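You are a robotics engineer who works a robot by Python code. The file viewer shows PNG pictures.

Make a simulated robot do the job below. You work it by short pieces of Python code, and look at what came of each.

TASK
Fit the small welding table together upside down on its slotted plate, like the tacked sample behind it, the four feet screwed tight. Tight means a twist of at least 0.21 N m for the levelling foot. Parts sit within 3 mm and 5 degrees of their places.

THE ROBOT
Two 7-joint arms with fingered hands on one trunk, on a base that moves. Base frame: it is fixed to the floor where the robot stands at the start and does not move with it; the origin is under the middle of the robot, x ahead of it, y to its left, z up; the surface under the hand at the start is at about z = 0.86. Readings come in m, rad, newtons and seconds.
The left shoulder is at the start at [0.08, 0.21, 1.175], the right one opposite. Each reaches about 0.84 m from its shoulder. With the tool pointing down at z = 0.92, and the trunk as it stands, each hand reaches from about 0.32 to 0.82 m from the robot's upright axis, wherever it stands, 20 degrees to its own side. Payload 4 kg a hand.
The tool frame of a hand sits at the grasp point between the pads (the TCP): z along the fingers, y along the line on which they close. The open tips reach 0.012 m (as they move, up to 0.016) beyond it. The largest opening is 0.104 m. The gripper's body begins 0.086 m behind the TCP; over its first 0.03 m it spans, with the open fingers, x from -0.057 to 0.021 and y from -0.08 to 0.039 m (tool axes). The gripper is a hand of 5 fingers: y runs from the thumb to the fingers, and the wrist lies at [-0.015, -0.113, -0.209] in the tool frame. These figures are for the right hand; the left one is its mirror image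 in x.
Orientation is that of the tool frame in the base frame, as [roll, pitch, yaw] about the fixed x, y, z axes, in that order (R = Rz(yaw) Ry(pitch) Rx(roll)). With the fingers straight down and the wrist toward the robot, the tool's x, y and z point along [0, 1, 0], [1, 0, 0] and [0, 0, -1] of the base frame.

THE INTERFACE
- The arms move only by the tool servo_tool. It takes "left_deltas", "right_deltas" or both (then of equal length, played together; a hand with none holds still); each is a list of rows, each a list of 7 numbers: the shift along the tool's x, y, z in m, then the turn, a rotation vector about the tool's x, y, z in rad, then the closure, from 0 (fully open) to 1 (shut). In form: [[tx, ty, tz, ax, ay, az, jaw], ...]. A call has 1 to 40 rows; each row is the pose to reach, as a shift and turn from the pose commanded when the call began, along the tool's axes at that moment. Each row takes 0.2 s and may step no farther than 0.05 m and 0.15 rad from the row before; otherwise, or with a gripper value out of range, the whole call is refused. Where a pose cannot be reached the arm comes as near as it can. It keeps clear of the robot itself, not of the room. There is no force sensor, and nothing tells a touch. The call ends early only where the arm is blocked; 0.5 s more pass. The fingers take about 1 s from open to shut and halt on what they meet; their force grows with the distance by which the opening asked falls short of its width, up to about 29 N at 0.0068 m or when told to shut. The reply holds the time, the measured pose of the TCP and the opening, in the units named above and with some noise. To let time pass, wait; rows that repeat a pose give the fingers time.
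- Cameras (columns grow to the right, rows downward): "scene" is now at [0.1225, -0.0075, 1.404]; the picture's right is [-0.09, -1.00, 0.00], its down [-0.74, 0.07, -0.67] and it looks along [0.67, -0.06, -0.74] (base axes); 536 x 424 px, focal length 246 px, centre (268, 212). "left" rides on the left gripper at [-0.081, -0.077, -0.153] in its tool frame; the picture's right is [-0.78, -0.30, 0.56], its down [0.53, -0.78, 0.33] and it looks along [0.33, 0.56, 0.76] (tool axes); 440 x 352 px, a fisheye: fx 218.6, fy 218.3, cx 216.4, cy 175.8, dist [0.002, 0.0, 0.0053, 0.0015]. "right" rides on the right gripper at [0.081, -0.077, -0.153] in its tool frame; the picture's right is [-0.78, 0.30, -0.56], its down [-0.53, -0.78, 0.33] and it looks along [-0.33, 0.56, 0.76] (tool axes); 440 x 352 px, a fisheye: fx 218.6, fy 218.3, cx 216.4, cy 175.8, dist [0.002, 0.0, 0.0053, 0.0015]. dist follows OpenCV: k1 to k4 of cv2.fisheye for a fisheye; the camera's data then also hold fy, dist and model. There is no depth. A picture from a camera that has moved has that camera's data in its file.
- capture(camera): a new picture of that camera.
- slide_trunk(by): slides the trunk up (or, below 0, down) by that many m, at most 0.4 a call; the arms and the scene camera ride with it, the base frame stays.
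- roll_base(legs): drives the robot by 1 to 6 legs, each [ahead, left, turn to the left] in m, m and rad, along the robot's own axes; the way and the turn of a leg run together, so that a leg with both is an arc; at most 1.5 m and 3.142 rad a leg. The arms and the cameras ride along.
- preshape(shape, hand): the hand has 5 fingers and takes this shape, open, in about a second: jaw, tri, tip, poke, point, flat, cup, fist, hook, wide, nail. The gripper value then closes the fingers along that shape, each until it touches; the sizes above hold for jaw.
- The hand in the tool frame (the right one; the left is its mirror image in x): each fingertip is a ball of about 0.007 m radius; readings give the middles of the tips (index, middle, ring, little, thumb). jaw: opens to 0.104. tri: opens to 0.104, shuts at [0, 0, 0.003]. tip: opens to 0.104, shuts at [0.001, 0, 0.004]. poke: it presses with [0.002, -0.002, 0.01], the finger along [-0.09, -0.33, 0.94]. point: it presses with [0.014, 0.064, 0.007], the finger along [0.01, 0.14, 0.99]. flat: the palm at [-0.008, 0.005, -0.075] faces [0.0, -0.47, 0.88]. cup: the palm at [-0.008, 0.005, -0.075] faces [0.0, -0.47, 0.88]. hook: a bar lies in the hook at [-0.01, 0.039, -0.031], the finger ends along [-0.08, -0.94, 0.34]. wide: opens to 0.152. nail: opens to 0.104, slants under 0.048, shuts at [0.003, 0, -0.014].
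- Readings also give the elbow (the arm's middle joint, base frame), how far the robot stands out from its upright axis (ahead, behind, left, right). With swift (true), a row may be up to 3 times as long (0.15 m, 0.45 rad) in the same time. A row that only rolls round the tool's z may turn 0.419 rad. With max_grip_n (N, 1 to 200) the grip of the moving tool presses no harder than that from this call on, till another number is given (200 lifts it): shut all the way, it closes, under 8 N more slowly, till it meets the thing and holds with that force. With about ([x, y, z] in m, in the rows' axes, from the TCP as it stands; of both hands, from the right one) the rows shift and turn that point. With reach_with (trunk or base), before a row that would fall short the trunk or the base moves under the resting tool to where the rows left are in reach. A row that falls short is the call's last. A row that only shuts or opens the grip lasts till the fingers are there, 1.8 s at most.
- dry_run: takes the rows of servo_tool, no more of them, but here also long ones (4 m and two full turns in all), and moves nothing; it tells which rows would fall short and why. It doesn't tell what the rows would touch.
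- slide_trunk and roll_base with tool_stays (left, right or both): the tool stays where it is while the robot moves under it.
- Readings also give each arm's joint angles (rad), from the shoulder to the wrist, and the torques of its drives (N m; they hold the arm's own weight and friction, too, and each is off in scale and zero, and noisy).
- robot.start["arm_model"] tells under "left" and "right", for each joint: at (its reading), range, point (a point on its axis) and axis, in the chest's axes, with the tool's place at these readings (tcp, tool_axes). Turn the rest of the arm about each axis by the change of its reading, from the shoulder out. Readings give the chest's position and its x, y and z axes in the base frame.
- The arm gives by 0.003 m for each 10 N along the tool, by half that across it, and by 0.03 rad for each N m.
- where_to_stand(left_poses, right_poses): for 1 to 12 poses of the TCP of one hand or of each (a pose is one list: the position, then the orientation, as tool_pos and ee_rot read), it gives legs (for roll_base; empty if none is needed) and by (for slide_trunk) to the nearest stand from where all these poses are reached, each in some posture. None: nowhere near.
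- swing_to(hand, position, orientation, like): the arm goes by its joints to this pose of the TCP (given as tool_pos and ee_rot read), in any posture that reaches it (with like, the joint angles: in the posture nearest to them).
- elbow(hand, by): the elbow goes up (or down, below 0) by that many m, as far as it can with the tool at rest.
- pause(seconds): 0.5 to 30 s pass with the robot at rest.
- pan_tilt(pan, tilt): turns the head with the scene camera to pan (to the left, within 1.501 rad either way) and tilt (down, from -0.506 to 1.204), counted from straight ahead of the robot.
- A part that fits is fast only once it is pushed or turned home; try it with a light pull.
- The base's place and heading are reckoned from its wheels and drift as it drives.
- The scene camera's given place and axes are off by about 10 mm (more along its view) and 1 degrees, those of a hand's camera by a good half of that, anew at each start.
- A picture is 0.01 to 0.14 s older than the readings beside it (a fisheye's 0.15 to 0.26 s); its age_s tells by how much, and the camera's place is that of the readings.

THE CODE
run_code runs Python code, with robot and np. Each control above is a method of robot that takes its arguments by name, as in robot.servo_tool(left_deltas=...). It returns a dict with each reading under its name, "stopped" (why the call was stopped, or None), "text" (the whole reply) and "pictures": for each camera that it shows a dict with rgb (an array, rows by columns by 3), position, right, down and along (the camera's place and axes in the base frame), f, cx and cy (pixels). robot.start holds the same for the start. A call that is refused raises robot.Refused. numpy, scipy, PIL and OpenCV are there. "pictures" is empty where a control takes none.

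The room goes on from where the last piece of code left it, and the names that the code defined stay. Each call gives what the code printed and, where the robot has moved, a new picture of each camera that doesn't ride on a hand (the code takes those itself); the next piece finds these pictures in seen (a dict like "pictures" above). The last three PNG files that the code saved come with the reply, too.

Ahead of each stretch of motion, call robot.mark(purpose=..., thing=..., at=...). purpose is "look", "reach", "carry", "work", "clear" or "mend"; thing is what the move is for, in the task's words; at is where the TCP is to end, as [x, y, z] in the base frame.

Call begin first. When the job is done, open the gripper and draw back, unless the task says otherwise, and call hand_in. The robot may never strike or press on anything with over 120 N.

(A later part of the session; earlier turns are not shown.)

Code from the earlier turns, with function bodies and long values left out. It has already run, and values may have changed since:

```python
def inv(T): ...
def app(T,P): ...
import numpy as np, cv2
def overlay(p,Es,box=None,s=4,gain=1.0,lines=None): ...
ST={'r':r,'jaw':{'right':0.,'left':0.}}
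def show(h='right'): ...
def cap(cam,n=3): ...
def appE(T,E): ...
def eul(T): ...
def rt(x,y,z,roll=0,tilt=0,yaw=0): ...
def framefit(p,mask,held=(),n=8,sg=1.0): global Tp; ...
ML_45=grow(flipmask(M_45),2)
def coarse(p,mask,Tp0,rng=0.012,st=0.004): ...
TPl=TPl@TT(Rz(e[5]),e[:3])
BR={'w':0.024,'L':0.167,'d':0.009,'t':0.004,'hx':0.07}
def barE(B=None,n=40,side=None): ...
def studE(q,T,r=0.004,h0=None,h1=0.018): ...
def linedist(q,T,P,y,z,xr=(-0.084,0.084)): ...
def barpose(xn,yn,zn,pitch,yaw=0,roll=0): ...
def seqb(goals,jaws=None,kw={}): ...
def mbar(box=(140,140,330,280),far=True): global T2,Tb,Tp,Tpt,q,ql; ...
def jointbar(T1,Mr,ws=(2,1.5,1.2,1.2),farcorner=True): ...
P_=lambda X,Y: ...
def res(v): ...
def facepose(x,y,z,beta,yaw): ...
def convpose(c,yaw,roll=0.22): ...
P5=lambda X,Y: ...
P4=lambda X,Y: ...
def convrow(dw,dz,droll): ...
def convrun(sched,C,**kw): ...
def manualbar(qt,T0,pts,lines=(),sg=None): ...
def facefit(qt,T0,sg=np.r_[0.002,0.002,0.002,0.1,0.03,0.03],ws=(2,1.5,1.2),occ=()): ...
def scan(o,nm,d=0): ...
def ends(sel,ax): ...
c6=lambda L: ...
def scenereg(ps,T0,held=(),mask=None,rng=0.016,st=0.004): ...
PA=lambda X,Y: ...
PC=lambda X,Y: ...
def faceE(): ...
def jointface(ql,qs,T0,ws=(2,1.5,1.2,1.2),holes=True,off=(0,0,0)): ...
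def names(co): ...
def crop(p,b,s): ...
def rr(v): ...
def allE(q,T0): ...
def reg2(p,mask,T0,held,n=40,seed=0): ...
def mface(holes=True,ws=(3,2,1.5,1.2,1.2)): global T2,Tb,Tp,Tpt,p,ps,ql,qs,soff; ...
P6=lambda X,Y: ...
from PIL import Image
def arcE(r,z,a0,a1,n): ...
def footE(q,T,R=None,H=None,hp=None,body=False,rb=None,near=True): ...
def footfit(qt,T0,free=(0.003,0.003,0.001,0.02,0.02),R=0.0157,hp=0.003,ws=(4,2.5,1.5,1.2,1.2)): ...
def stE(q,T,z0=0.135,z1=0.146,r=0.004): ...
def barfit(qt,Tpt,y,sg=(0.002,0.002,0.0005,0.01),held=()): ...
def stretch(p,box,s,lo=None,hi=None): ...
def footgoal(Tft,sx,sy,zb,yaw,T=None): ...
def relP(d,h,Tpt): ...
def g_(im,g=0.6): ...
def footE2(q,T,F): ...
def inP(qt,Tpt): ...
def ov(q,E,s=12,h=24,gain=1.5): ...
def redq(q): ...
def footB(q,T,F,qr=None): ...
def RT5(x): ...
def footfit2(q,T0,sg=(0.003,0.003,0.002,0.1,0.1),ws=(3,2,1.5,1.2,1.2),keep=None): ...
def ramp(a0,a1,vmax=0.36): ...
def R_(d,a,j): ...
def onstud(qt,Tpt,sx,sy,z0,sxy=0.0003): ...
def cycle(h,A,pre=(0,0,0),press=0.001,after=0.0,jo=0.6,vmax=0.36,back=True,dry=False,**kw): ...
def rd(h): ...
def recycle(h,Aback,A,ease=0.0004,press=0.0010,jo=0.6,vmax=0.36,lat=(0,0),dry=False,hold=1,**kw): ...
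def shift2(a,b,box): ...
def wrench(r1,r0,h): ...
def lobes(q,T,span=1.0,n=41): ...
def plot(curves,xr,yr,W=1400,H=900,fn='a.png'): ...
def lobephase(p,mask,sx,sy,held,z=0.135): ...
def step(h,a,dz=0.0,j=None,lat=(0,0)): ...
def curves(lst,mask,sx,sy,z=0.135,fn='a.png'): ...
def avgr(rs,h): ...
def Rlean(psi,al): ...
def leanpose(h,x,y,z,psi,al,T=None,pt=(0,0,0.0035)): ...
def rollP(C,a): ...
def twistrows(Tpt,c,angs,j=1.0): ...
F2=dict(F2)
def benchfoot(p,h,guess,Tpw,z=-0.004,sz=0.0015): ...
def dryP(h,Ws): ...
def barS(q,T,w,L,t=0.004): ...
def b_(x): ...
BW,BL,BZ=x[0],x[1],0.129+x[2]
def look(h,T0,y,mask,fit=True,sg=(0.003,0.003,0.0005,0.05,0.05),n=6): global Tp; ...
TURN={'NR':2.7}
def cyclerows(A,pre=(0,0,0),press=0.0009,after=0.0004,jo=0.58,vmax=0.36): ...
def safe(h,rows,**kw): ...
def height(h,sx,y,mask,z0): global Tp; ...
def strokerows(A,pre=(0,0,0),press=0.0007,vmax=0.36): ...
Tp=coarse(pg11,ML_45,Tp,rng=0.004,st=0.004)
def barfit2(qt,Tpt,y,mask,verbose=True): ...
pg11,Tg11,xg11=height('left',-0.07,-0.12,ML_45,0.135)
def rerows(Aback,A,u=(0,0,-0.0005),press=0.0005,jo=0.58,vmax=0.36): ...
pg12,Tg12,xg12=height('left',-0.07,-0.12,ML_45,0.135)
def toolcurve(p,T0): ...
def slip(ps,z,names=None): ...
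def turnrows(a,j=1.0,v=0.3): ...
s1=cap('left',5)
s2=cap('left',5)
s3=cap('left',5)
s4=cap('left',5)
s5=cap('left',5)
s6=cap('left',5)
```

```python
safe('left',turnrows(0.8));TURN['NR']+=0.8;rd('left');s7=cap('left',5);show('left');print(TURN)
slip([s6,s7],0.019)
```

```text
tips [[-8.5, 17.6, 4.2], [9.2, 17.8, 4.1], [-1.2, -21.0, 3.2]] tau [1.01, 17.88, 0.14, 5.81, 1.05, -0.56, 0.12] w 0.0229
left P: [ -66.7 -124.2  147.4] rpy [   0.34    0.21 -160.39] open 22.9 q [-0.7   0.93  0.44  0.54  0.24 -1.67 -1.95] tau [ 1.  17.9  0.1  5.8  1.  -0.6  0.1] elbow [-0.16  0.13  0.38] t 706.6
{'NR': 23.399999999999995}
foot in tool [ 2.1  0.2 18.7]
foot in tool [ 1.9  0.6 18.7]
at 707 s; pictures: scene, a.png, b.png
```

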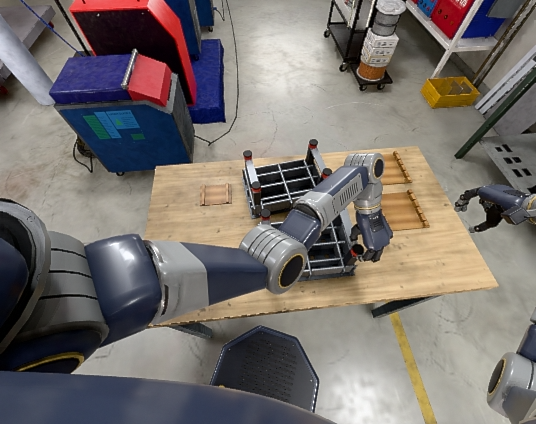

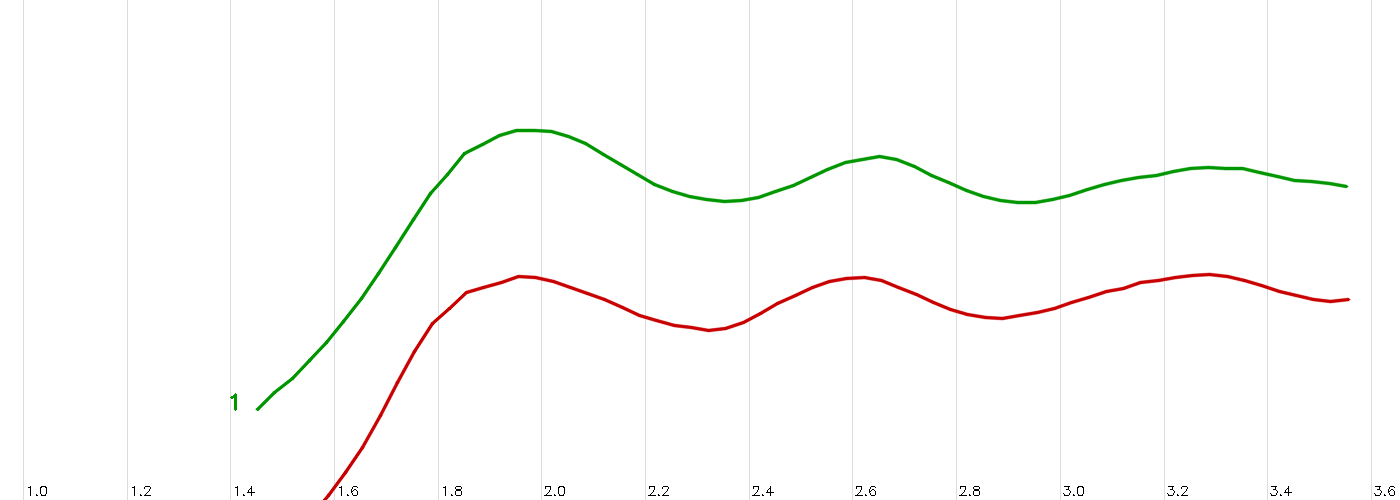

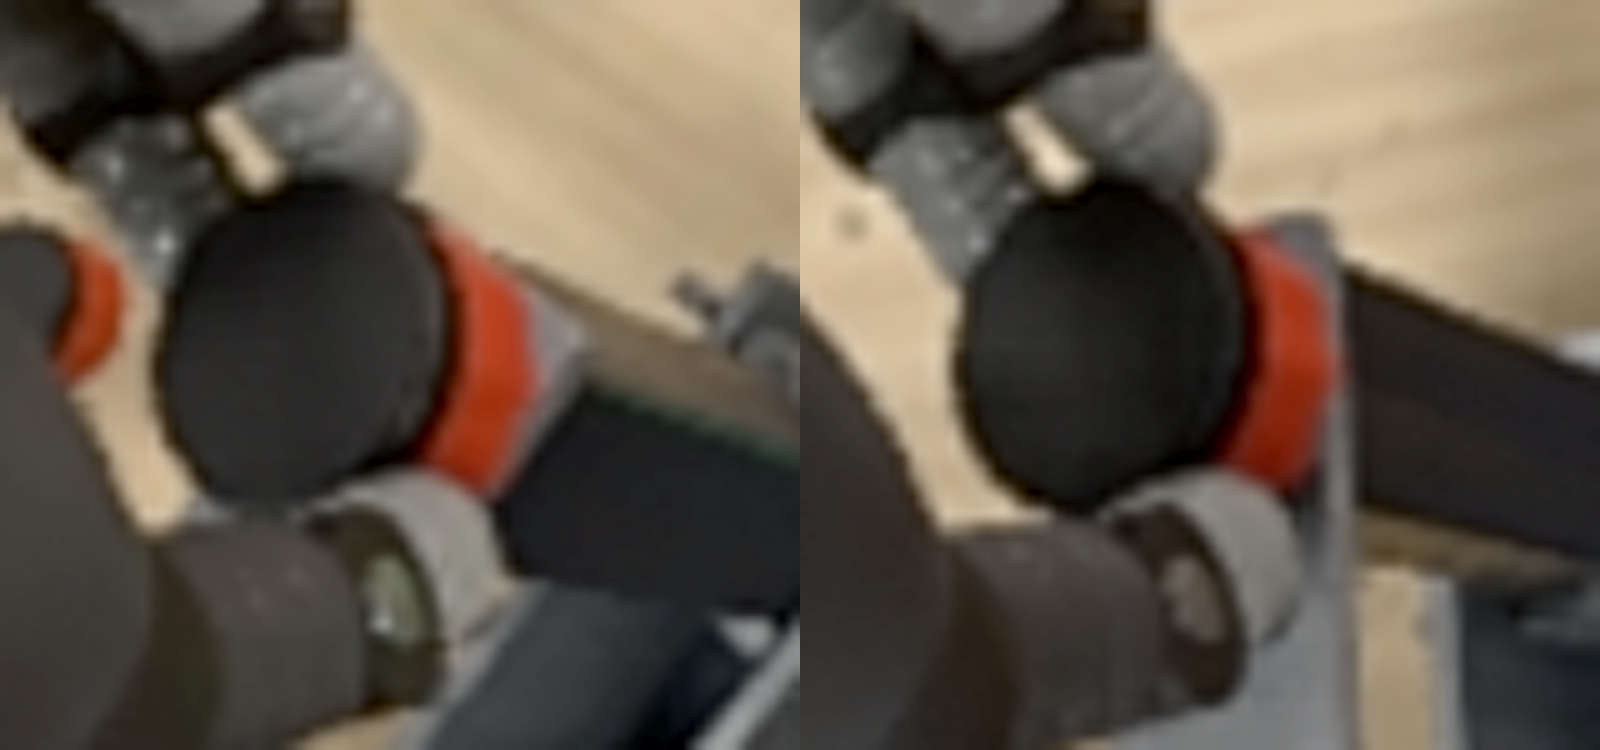

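```python
def heightp(p,sx,y,mask,z0,Tp0):
    global Tp
    Tp=Tp0;Tp=coarse(p,mask,Tp,rng=0.004,st=0.004)
    qt,Tpt,Ev=framefit(p,mask);TB=barfit2(qt,Tpt,y,mask);qt['mask']=None
    x=onstud(qt,Tpt,*app(TB,np.array([sx,0,0]))[:2],z0);A=inv(Tpt)
    print('GAP %.2f'%((x[2]-TB[2,3]-0.0033)*1000),'tool in P',(A[:3,3]*1000).round(1),'foot in tool',(app(Tpt,x)*1000).round(1))
    return overlay(qt,[appE(Tpt@TB,barE(dict(BR,w=BW,L=BL))),appE(Tpt@TB@rt(0,0,-0.004),barE(dict(BR,w=BW,L=BL))[:96]),footE2(qt,Tpt@rt(*x),F2)],(195,190,265,250),7,1.4)
import io,contextlib
ims=[]
for nm,p in [('pg11',pg11),('pg12',pg12),('s1',s1),('s2',s2),('s3',s3),('s4',s4),('s5',s5),('s6',s6),('s7',s7)]:
    f=io.StringIO()
    with contextlib.redirect_stdout(f): ims.append(heightp(p,-0.07,-0.12,ML_45,0.135,TPl@rt(0.003,-0.004,-0.0075)))
    L=f.getvalue().strip().split('\n');print(nm,L[-3][-50:],L[-2][:36],L[-1])
Image.fromarray(np.vstack([np.hstack(ims[i:i+3]) for i in (0,3,6)])).save('a.png')
```

```text
pg11 es [[69.6, -119.3, 134.2], [-70.4, -117.3, 134.2]] on stud [ -69.01 -117.58  135.58] [0 GAP 2.03 tool in P [ -70.  -116.9  153.6] foot in tool [ 0.7 -0.7 18.1]
pg12 es [[69.8, -119.6, 134.3], [-70.2, -118.7, 134.3]] on stud [ -69.89 -118.53  136.48] [0 GAP 2.91 tool in P [ -70.9 -117.4  153.1] foot in tool [ 1.2 -0.6 16.7]
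s1 es [[69.7, -119.7, 134.1], [-70.3, -119.5, 134.1]] on stud [ -70.36 -120.35  134.86] [0 GAP 1.48 tool in P [ -71.  -121.8  154.3] foot in tool [ 1.5 -0.3 19.4]
s2 es [[70.5, -121.3, 134.1], [-69.5, -119.5, 134.1]] on stud [ -69.98 -119.59  135.39] [0 GAP 2.03 tool in P [ -71.5 -120.2  154.5] foot in tool [ 1.2 -0.8 19.1]
s3 es [[70.5, -119.3, 134.2], [-69.5, -119.5, 134.2]] on stud [ -69.43 -119.28  135.59] [0 GAP 2.09 tool in P [ -70.4 -118.1  154.3] foot in tool [ 1.2 -0.5 18.7]
s4 es [[69.4, -119.3, 134.1], [-70.6, -118.3, 134.1]] on stud [ -70.21 -119.32  132.21] [0 GAP -1.15 tool in P [ -71.6 -122.2  153. ] foot in tool [ 3.   0.1 20.8]
s5 es [[70.3, -121.6, 134.1], [-69.7, -119.8, 134.1]] on stud [ -70.07 -119.97  134.61] [0 GAP 1.19 tool in P [ -71.8 -120.8  152.4] foot in tool [ 1.7 -0.3 17.8]
s6 es [[69.6, -119.9, 134.2], [-70.4, -119.5, 134.2]] on stud [ -70.48 -119.3   135.5 ] [0 GAP 1.97 tool in P [ -72.1 -119.2  152.9] foot in tool [ 1.2 -0.7 17.4]
s7 es [[69.8, -119.7, 134.2], [-70.2, -120.6, 134.2]] on stud [ -69.43 -120.6   135.15] [0 GAP 1.65 tool in P [ -70.1 -119.2  152.9] foot in tool [ 1.4 -0.1 17.8]
at 707 s; pictures: a.png
```

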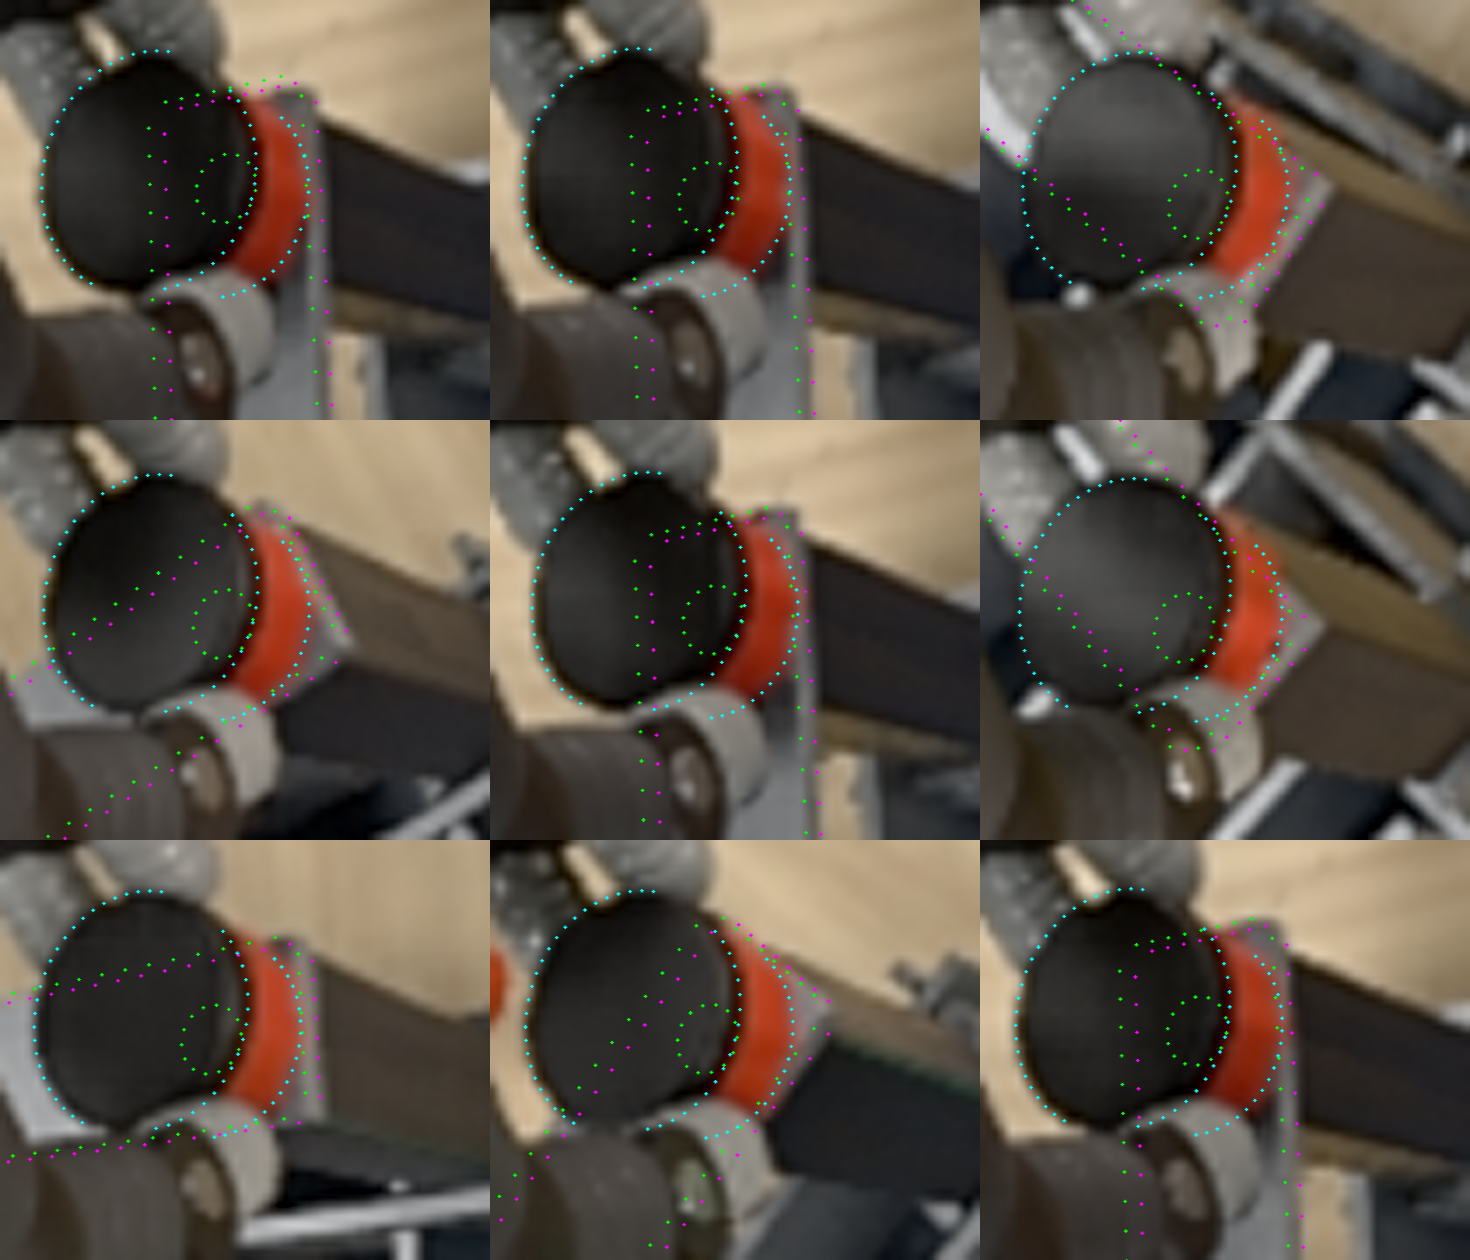

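```python
safe('left',rerows(3.45,1.0,u=(0,0,-0.0008),press=0.0004));TURN['NR']+=1.0;rd('left');s8=cap('left',5);show('left');print(TURN)
slip([s4,s7,s8],0.019)
```

```text
tips [[-9.0, 18.5, 4.8], [9.2, 18.9, 4.6], [-1.2, -21.0, 3.2]] tau [0.6, 11.19, -2.37, 5.04, -0.4, 0.44, 0.13] w 0.0241
left P: [ -67.3 -124.   148.7] rpy [ -0.11  -0.38 -20.06] open 24.1 q [-1.53  0.62  0.94  1.24 -0.93 -1.13  0.79] tau [ 0.6 11.2 -2.4  5.  -0.4  0.4  0.1] elbow [-0.33  0.19  0.32] t 713.6
{'NR': 24.399999999999995}
foot in tool [ 2.1  0.4 18.8]
foot in tool [ 1.9  0.6 18.7]
foot in tool [ 0.8  0.  19.1]
at 714 s; pictures: scene, a.png, b.png
```

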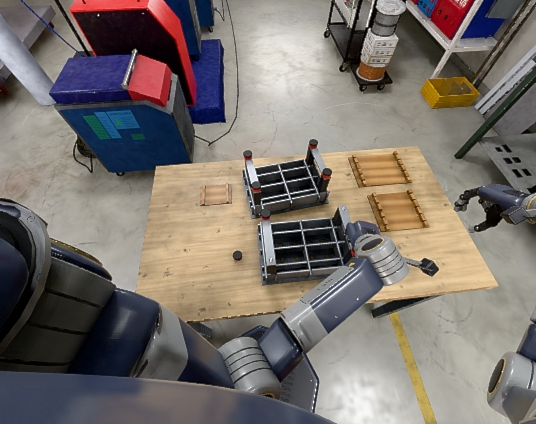

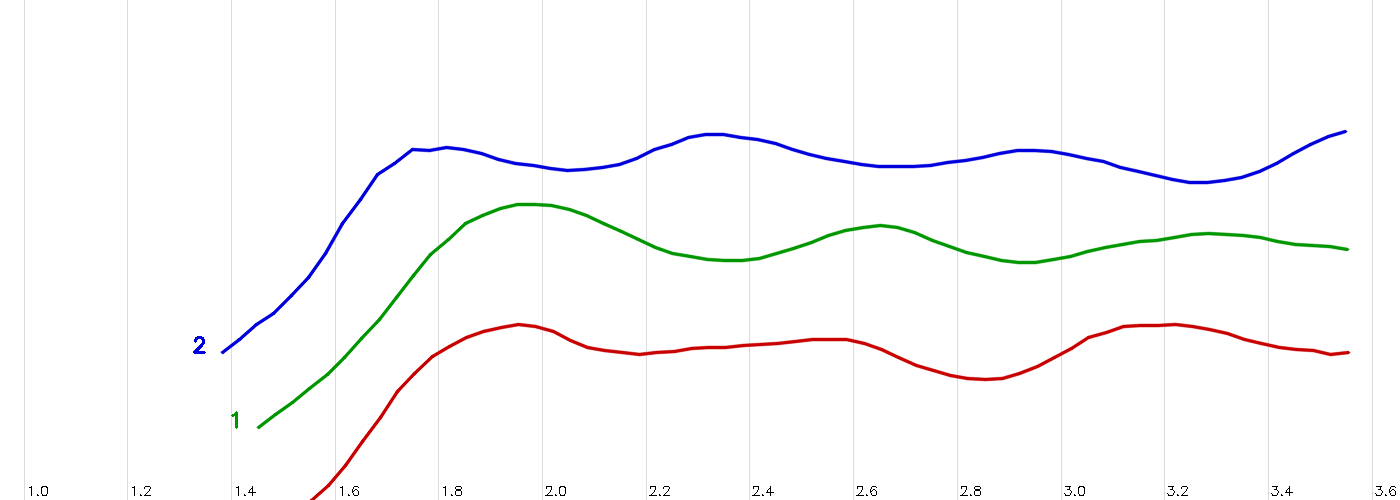

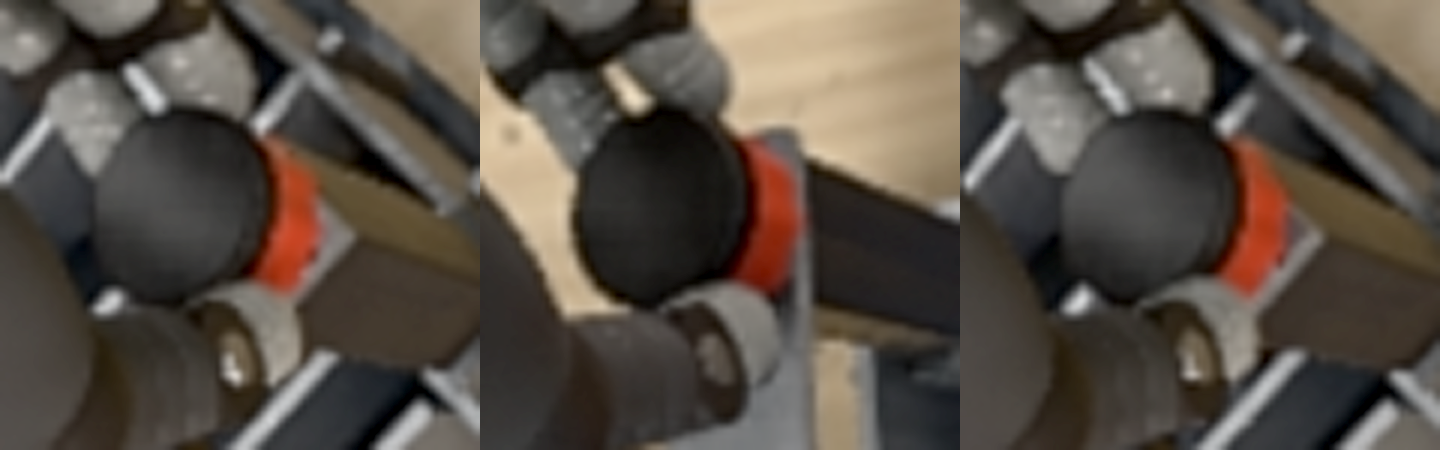

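```python
safe('left',turnrows(0.9));TURN['NR']+=0.9;rd('left');s9=cap('left',5);show('left');print(TURN)
slip([s8,s9],0.019)
```

```text
tips [[-9.0, 18.5, 4.8], [9.2, 18.9, 4.6], [-0.3, -20.5, 2.7]] tau [0.29, 9.54, -1.09, 6.06, 0.17, 0.38, 0.13] w 0.0237
left P: [ -67.3 -123.5  148.6] rpy [  0.17  -0.66 -71.4 ] open 23.7 q [-1.31  0.48  0.85  1.38 -0.09 -1.09 -0.44] tau [ 0.3  9.5 -1.1  6.1  0.2  0.4  0.1] elbow [-0.29  0.22  0.3 ] t 715.4
{'NR': 25.299999999999994}
foot in tool [ 0.8  0.  19.1]
foot in tool [ 1.4 -0.3 18.9]
at 715 s; pictures: scene, a.png, b.png
```

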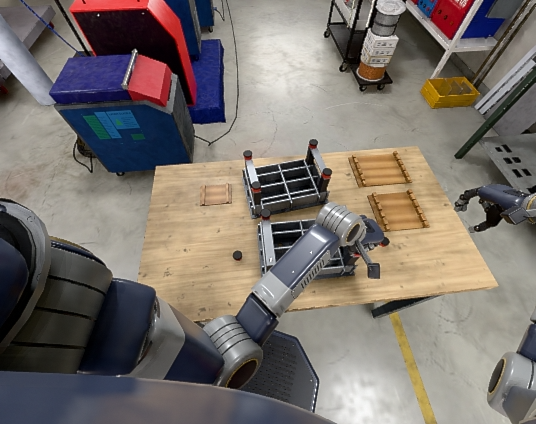

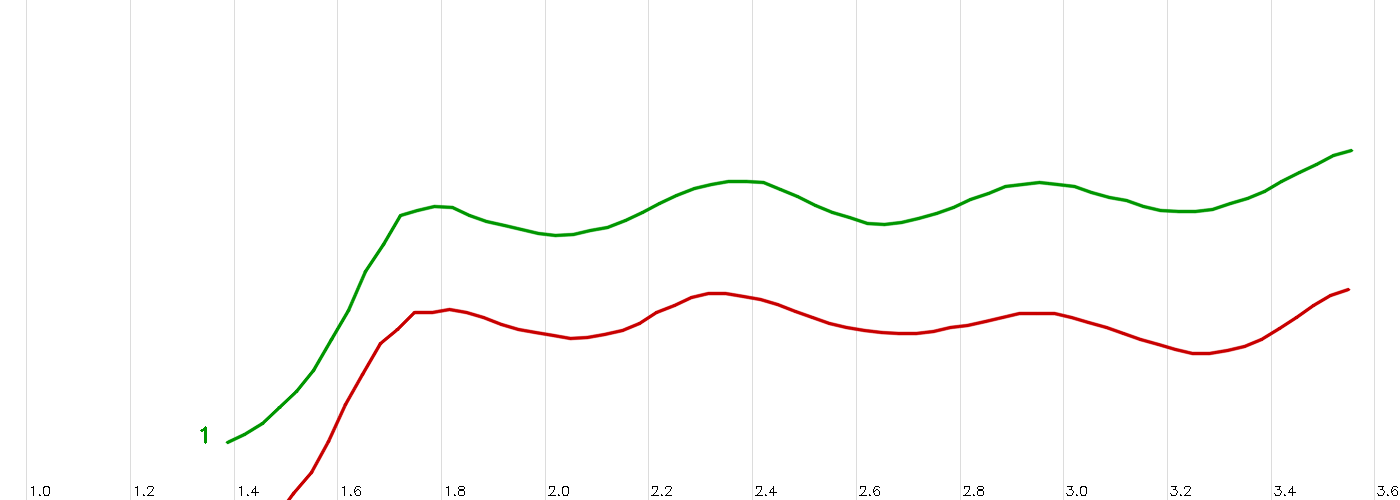

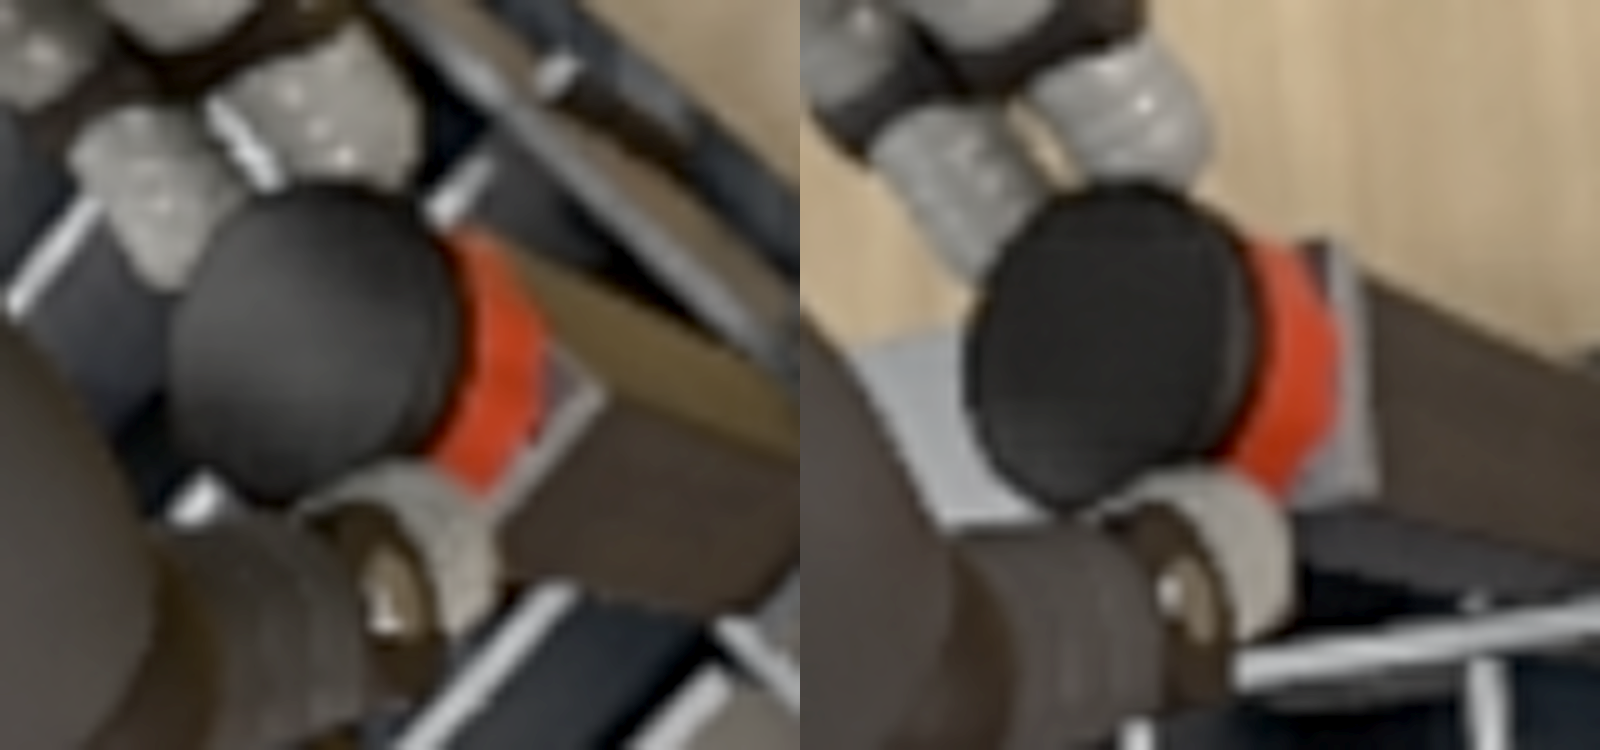

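```python
u=(0,0,0.001)
safe('left',[R_(u,0.08,1)]+[R_(u,x,1) for x in ramp(0.08,0.785,0.3)]+[R_(u,0.8,1)]);TURN['NR']+=0.8;rd('left');s10=cap('left',5);show('left');print(TURN)
slip([s9,s10],0.019)
```

```text
tips [[-9.0, 18.5, 4.8], [9.0, 19.8, 2.8], [-1.9, -21.0, 3.2]] tau [0.73, 11.04, -1.17, 4.09, 0.51, -0.36, 0.0] w 0.0252
left P: [ -66.6 -124.6  146.8] rpy [   0.63    0.26 -116.9 ] open 25.2 q [-0.96  0.65  0.7   1.1   0.22 -1.44 -1.34] tau [ 0.7 11.  -1.2  4.1  0.5 -0.4  0. ] elbow [-0.23  0.17  0.33] t 716.8
{'NR': 26.099999999999994}
foot in tool [ 1.4 -0.3 18.9]
foot in tool [ 1.7  0.2 19. ]
at 717 s; pictures: scene, a.png, b.png
```

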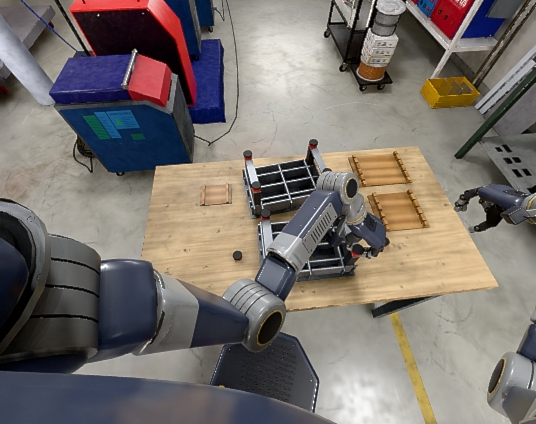

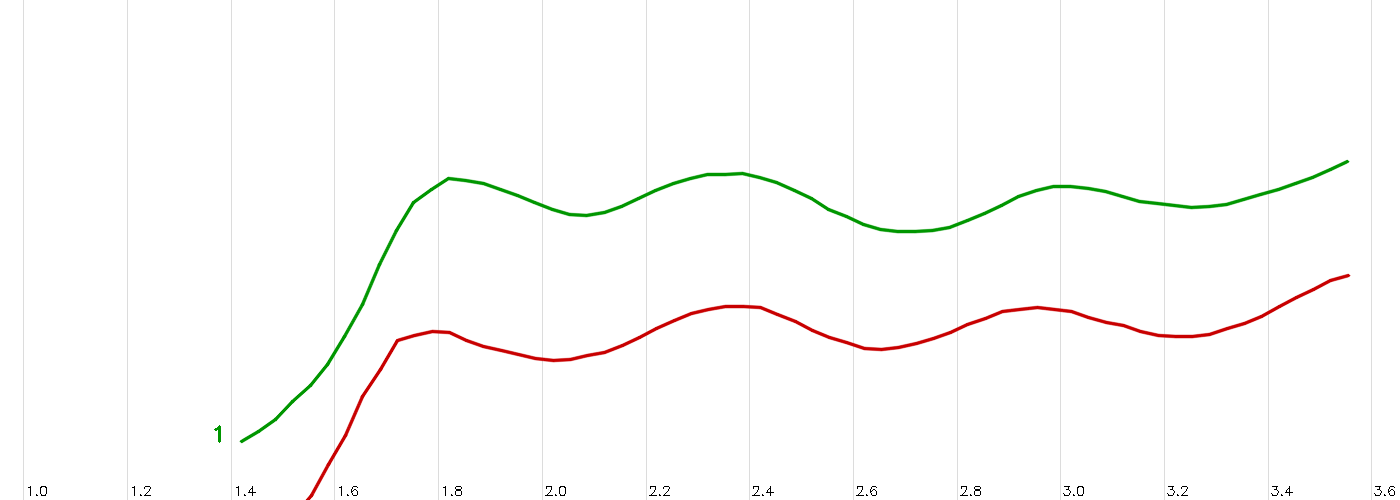

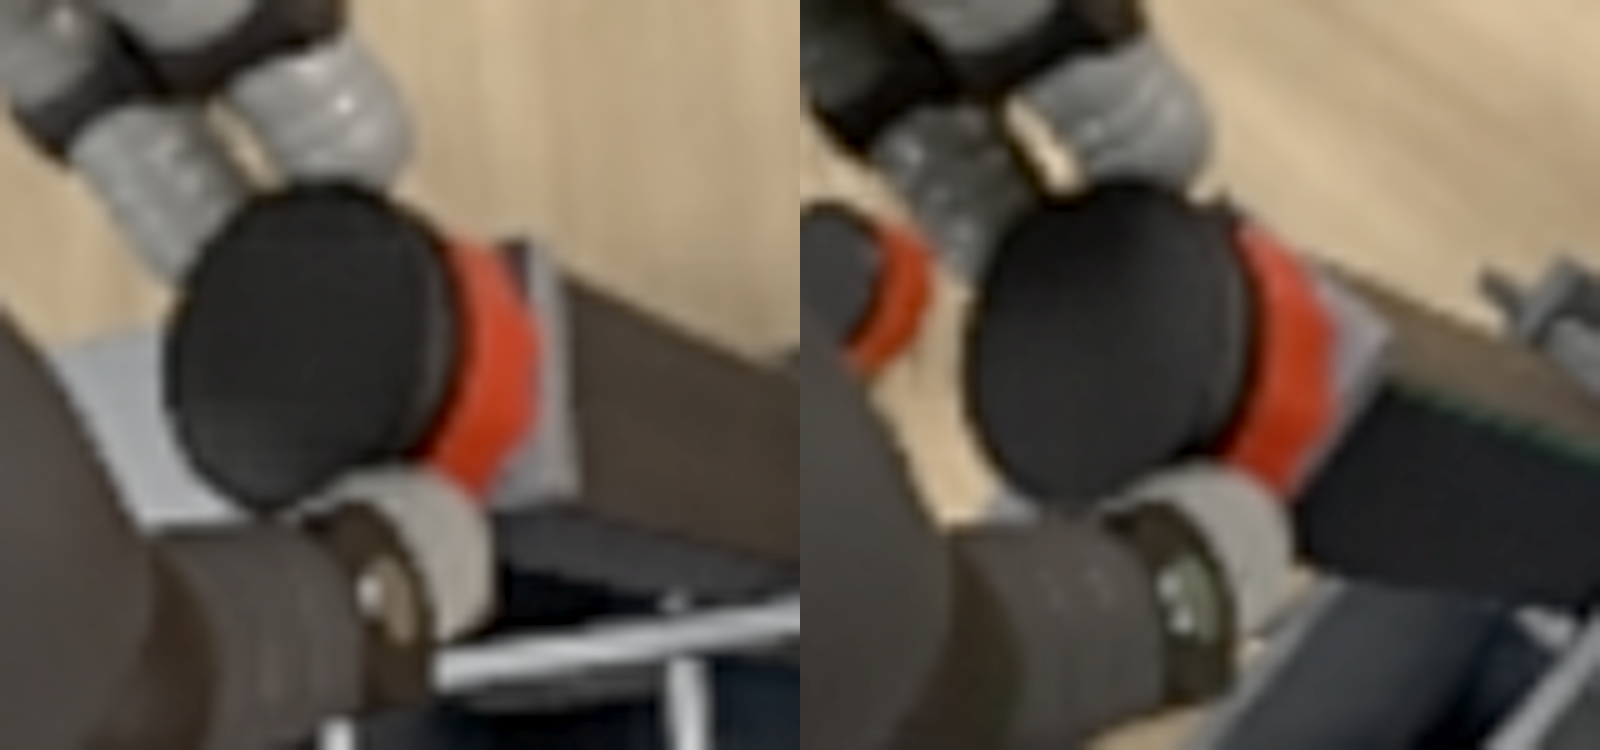

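```python
safe('left',turnrows(0.75));TURN['NR']+=0.75;rd('left');s11=cap('left',5);show('left');print(TURN)
slip([s10,s11],0.019)
```

```text
tips [[-7.7, 18.2, 3.5], [8.8, 17.4, 3.9], [-2.9, -20.2, 3.3]] tau [0.16, 17.17, -0.08, 4.61, 0.98, -0.73, -0.03] w 0.0249
left P: [ -66.  -123.2  144.5] rpy [   0.23    0.21 -159.93] open 24.9 q [-0.71  0.93  0.48  0.55  0.21 -1.66 -1.96] tau [ 0.2 17.2 -0.1  4.6  1.  -0.7 -0. ] elbow [-0.16  0.13  0.38] t 718.8
{'NR': 26.849999999999994}
foot in tool [ 1.7  0.2 19. ]
foot in tool [ 2.4  1.8 18.7]
at 719 s; pictures: scene, a.png, b.png
```

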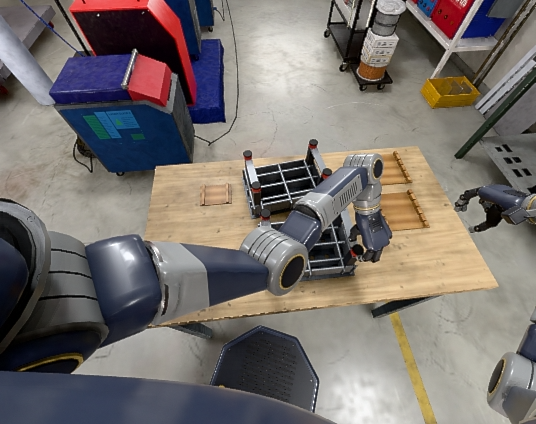

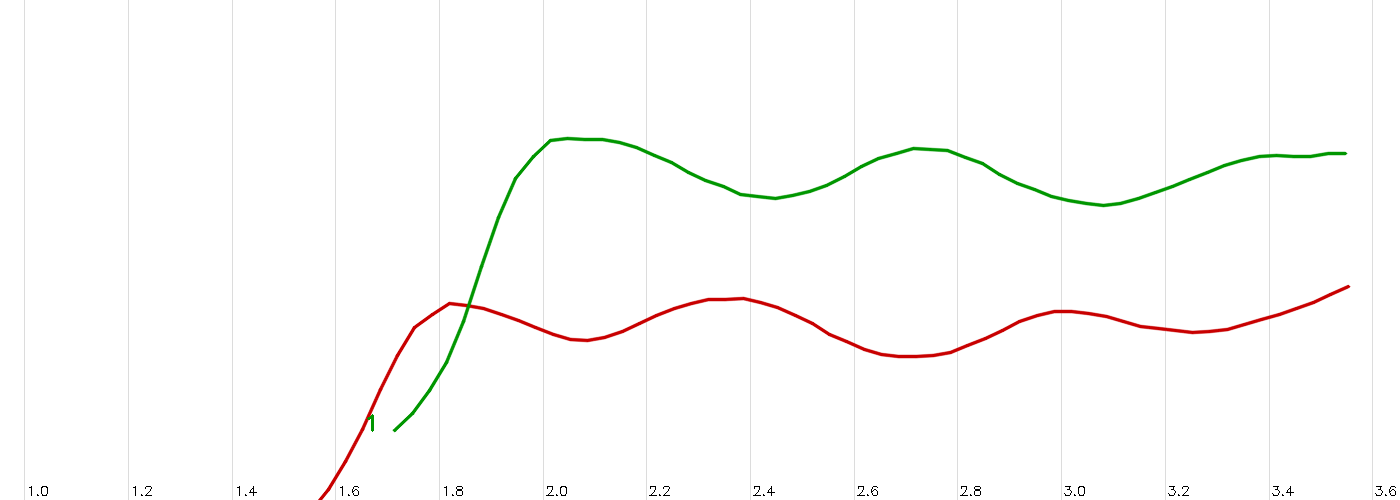

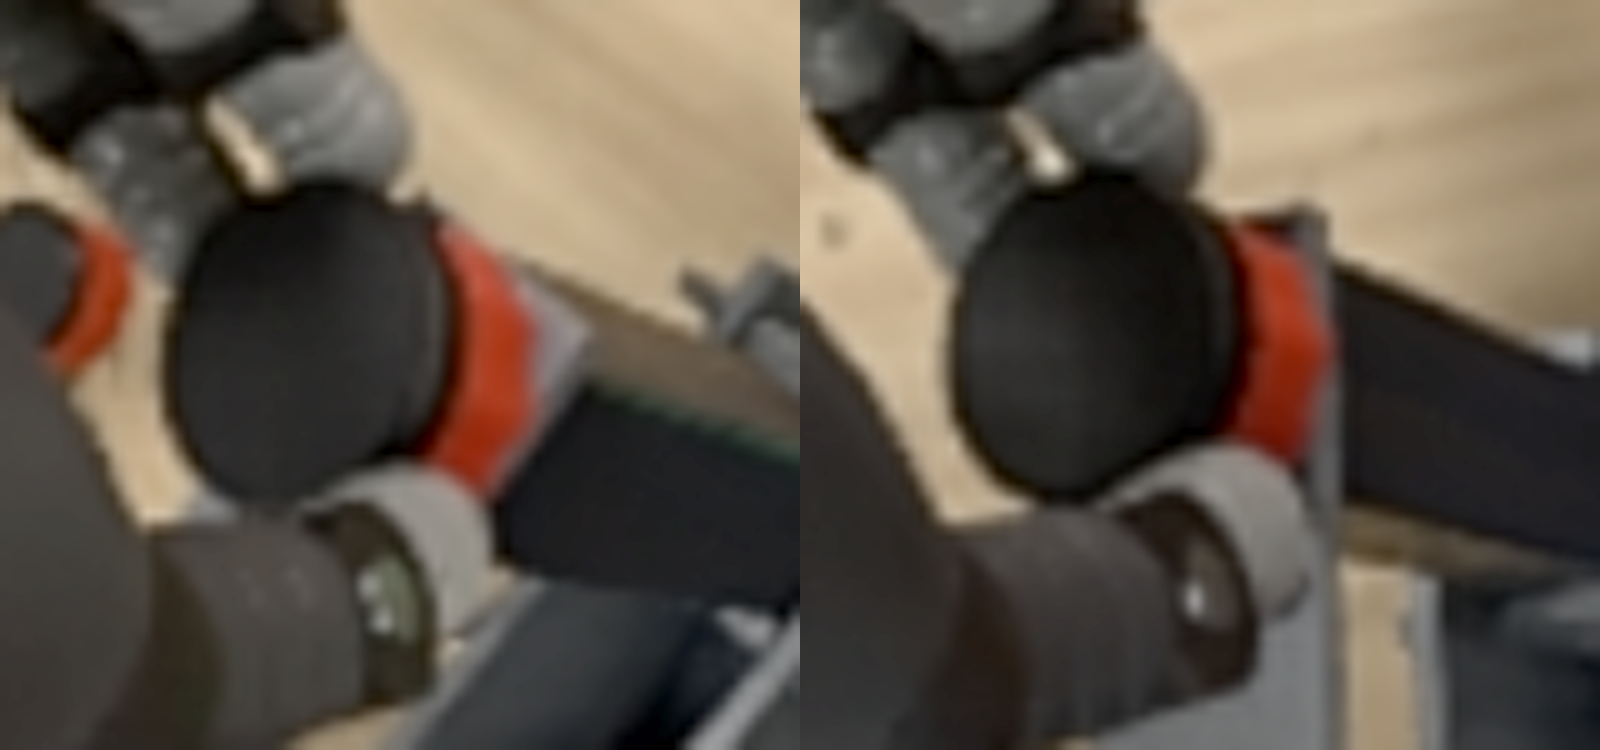

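```python
import inspect
rd('left');show('left');print(ST['jaw'], ST['r'].keys())
p=cap('left',6);pA=p
qt,Tpt,Ev=framefit(p,ML_45)
print('tool in P',eul(inv(Tpt)))
Image.fromarray(np.hstack([crop(p,(150,130,310,290),5),crop(p,(0,0,440,352),2)[:800,:800] if False else crop(p,(150,130,310,290),5)])[:, :800]).save('a.png')
Image.fromarray(p['rgb'].astype(np.uint8)).resize((880,704)).save('b.png')
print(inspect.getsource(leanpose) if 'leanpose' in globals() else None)
print(F2,BZ,BW,BL)
```

```text
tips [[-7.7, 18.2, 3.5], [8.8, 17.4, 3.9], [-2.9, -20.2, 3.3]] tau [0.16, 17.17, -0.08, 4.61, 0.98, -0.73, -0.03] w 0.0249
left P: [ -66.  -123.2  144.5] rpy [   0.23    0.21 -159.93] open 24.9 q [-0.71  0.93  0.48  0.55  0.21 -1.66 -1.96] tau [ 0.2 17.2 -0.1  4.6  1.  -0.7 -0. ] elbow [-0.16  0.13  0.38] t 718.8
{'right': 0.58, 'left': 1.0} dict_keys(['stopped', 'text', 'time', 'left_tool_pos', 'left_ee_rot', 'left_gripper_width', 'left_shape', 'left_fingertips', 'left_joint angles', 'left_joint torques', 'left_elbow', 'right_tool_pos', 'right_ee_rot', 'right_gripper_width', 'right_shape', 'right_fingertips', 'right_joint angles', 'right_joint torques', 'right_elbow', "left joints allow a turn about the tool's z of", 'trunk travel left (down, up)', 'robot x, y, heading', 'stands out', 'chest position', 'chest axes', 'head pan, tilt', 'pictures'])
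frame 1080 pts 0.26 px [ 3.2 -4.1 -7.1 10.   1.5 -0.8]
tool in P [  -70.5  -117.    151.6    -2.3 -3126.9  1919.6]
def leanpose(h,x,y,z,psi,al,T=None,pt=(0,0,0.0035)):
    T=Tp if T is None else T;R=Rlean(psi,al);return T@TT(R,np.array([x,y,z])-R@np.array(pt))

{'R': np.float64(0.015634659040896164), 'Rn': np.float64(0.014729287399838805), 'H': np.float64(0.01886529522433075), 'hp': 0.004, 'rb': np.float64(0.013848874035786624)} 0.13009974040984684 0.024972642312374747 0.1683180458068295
at 719 s; pictures: a.png, b.png
```

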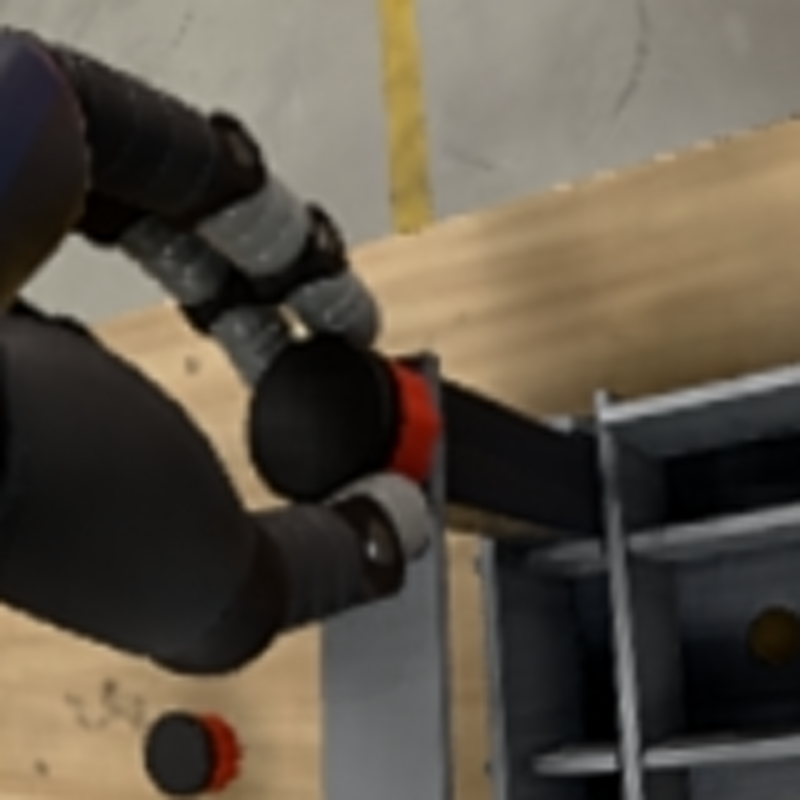

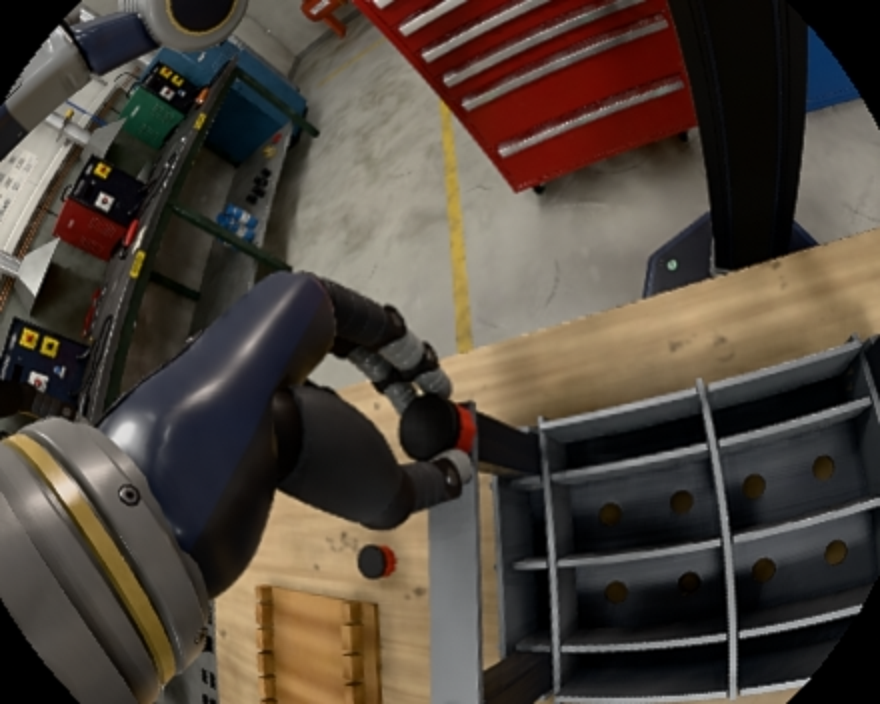

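```python
p,qt,Tpt,TB,Tf=look('left',Tpt@rt(-0.07,-0.12,0.1335),-0.12,ML_45)
print(eul(TB))
curves([('s11',s11),('now',p)],ML_45,-0.07,-0.12,z=0.1335)
```

```text
frame 1083 pts 0.25 px [ 3.2 -4.1 -7.1 10.5  0.6  0. ]
bar [ -1.   -0.2   0.2 -19.2] [0.3 0.2 0.4 3.8] holes [[69.0, -121.5, 134.3], [-71.0, -118.8, 134.3]]
foot in tool [ 1.8  1.3 17.7] [-0.001 -0.049 -0.999] in P [ -71.  -119.3  134.1] axis [0.039 0.032 0.999] tool in P [ -70.5 -116.9  151.8] [-0.006  0.014  1.   ]
[  -1.  -120.2  130.3    0.     0.   -19.2]
frame 1070 pts 0.25 px [ 3.2 -4.1 -7.1 10.9  0.1  0.1]
46 pts 0.25 px
bar [ -1.7  -0.5   0.3 -18.3] [0.3 0.3 0.5 2.8] holes [[68.3, -121.8, 133.3], [-71.7, -119.2, 133.3]]
s11 foot [ -70.8 -119.4  133.8] in tool [ 2.   1.3 18.1]
frame 1084 pts 0.26 px [ 3.2 -4.1 -7.1 11.  -0.3  0.1]
46 pts 0.26 px
bar [ -1.7  -0.5   0.3 -18.1] [0.3 0.3 0.5 2.7] holes [[68.3, -121.8, 133.3], [-71.7, -119.2, 133.3]]
now foot [ -70.7 -119.4  133.8] in tool [ 2.   1.3 18.1]
at 719 s; pictures: b.png, a.png
```

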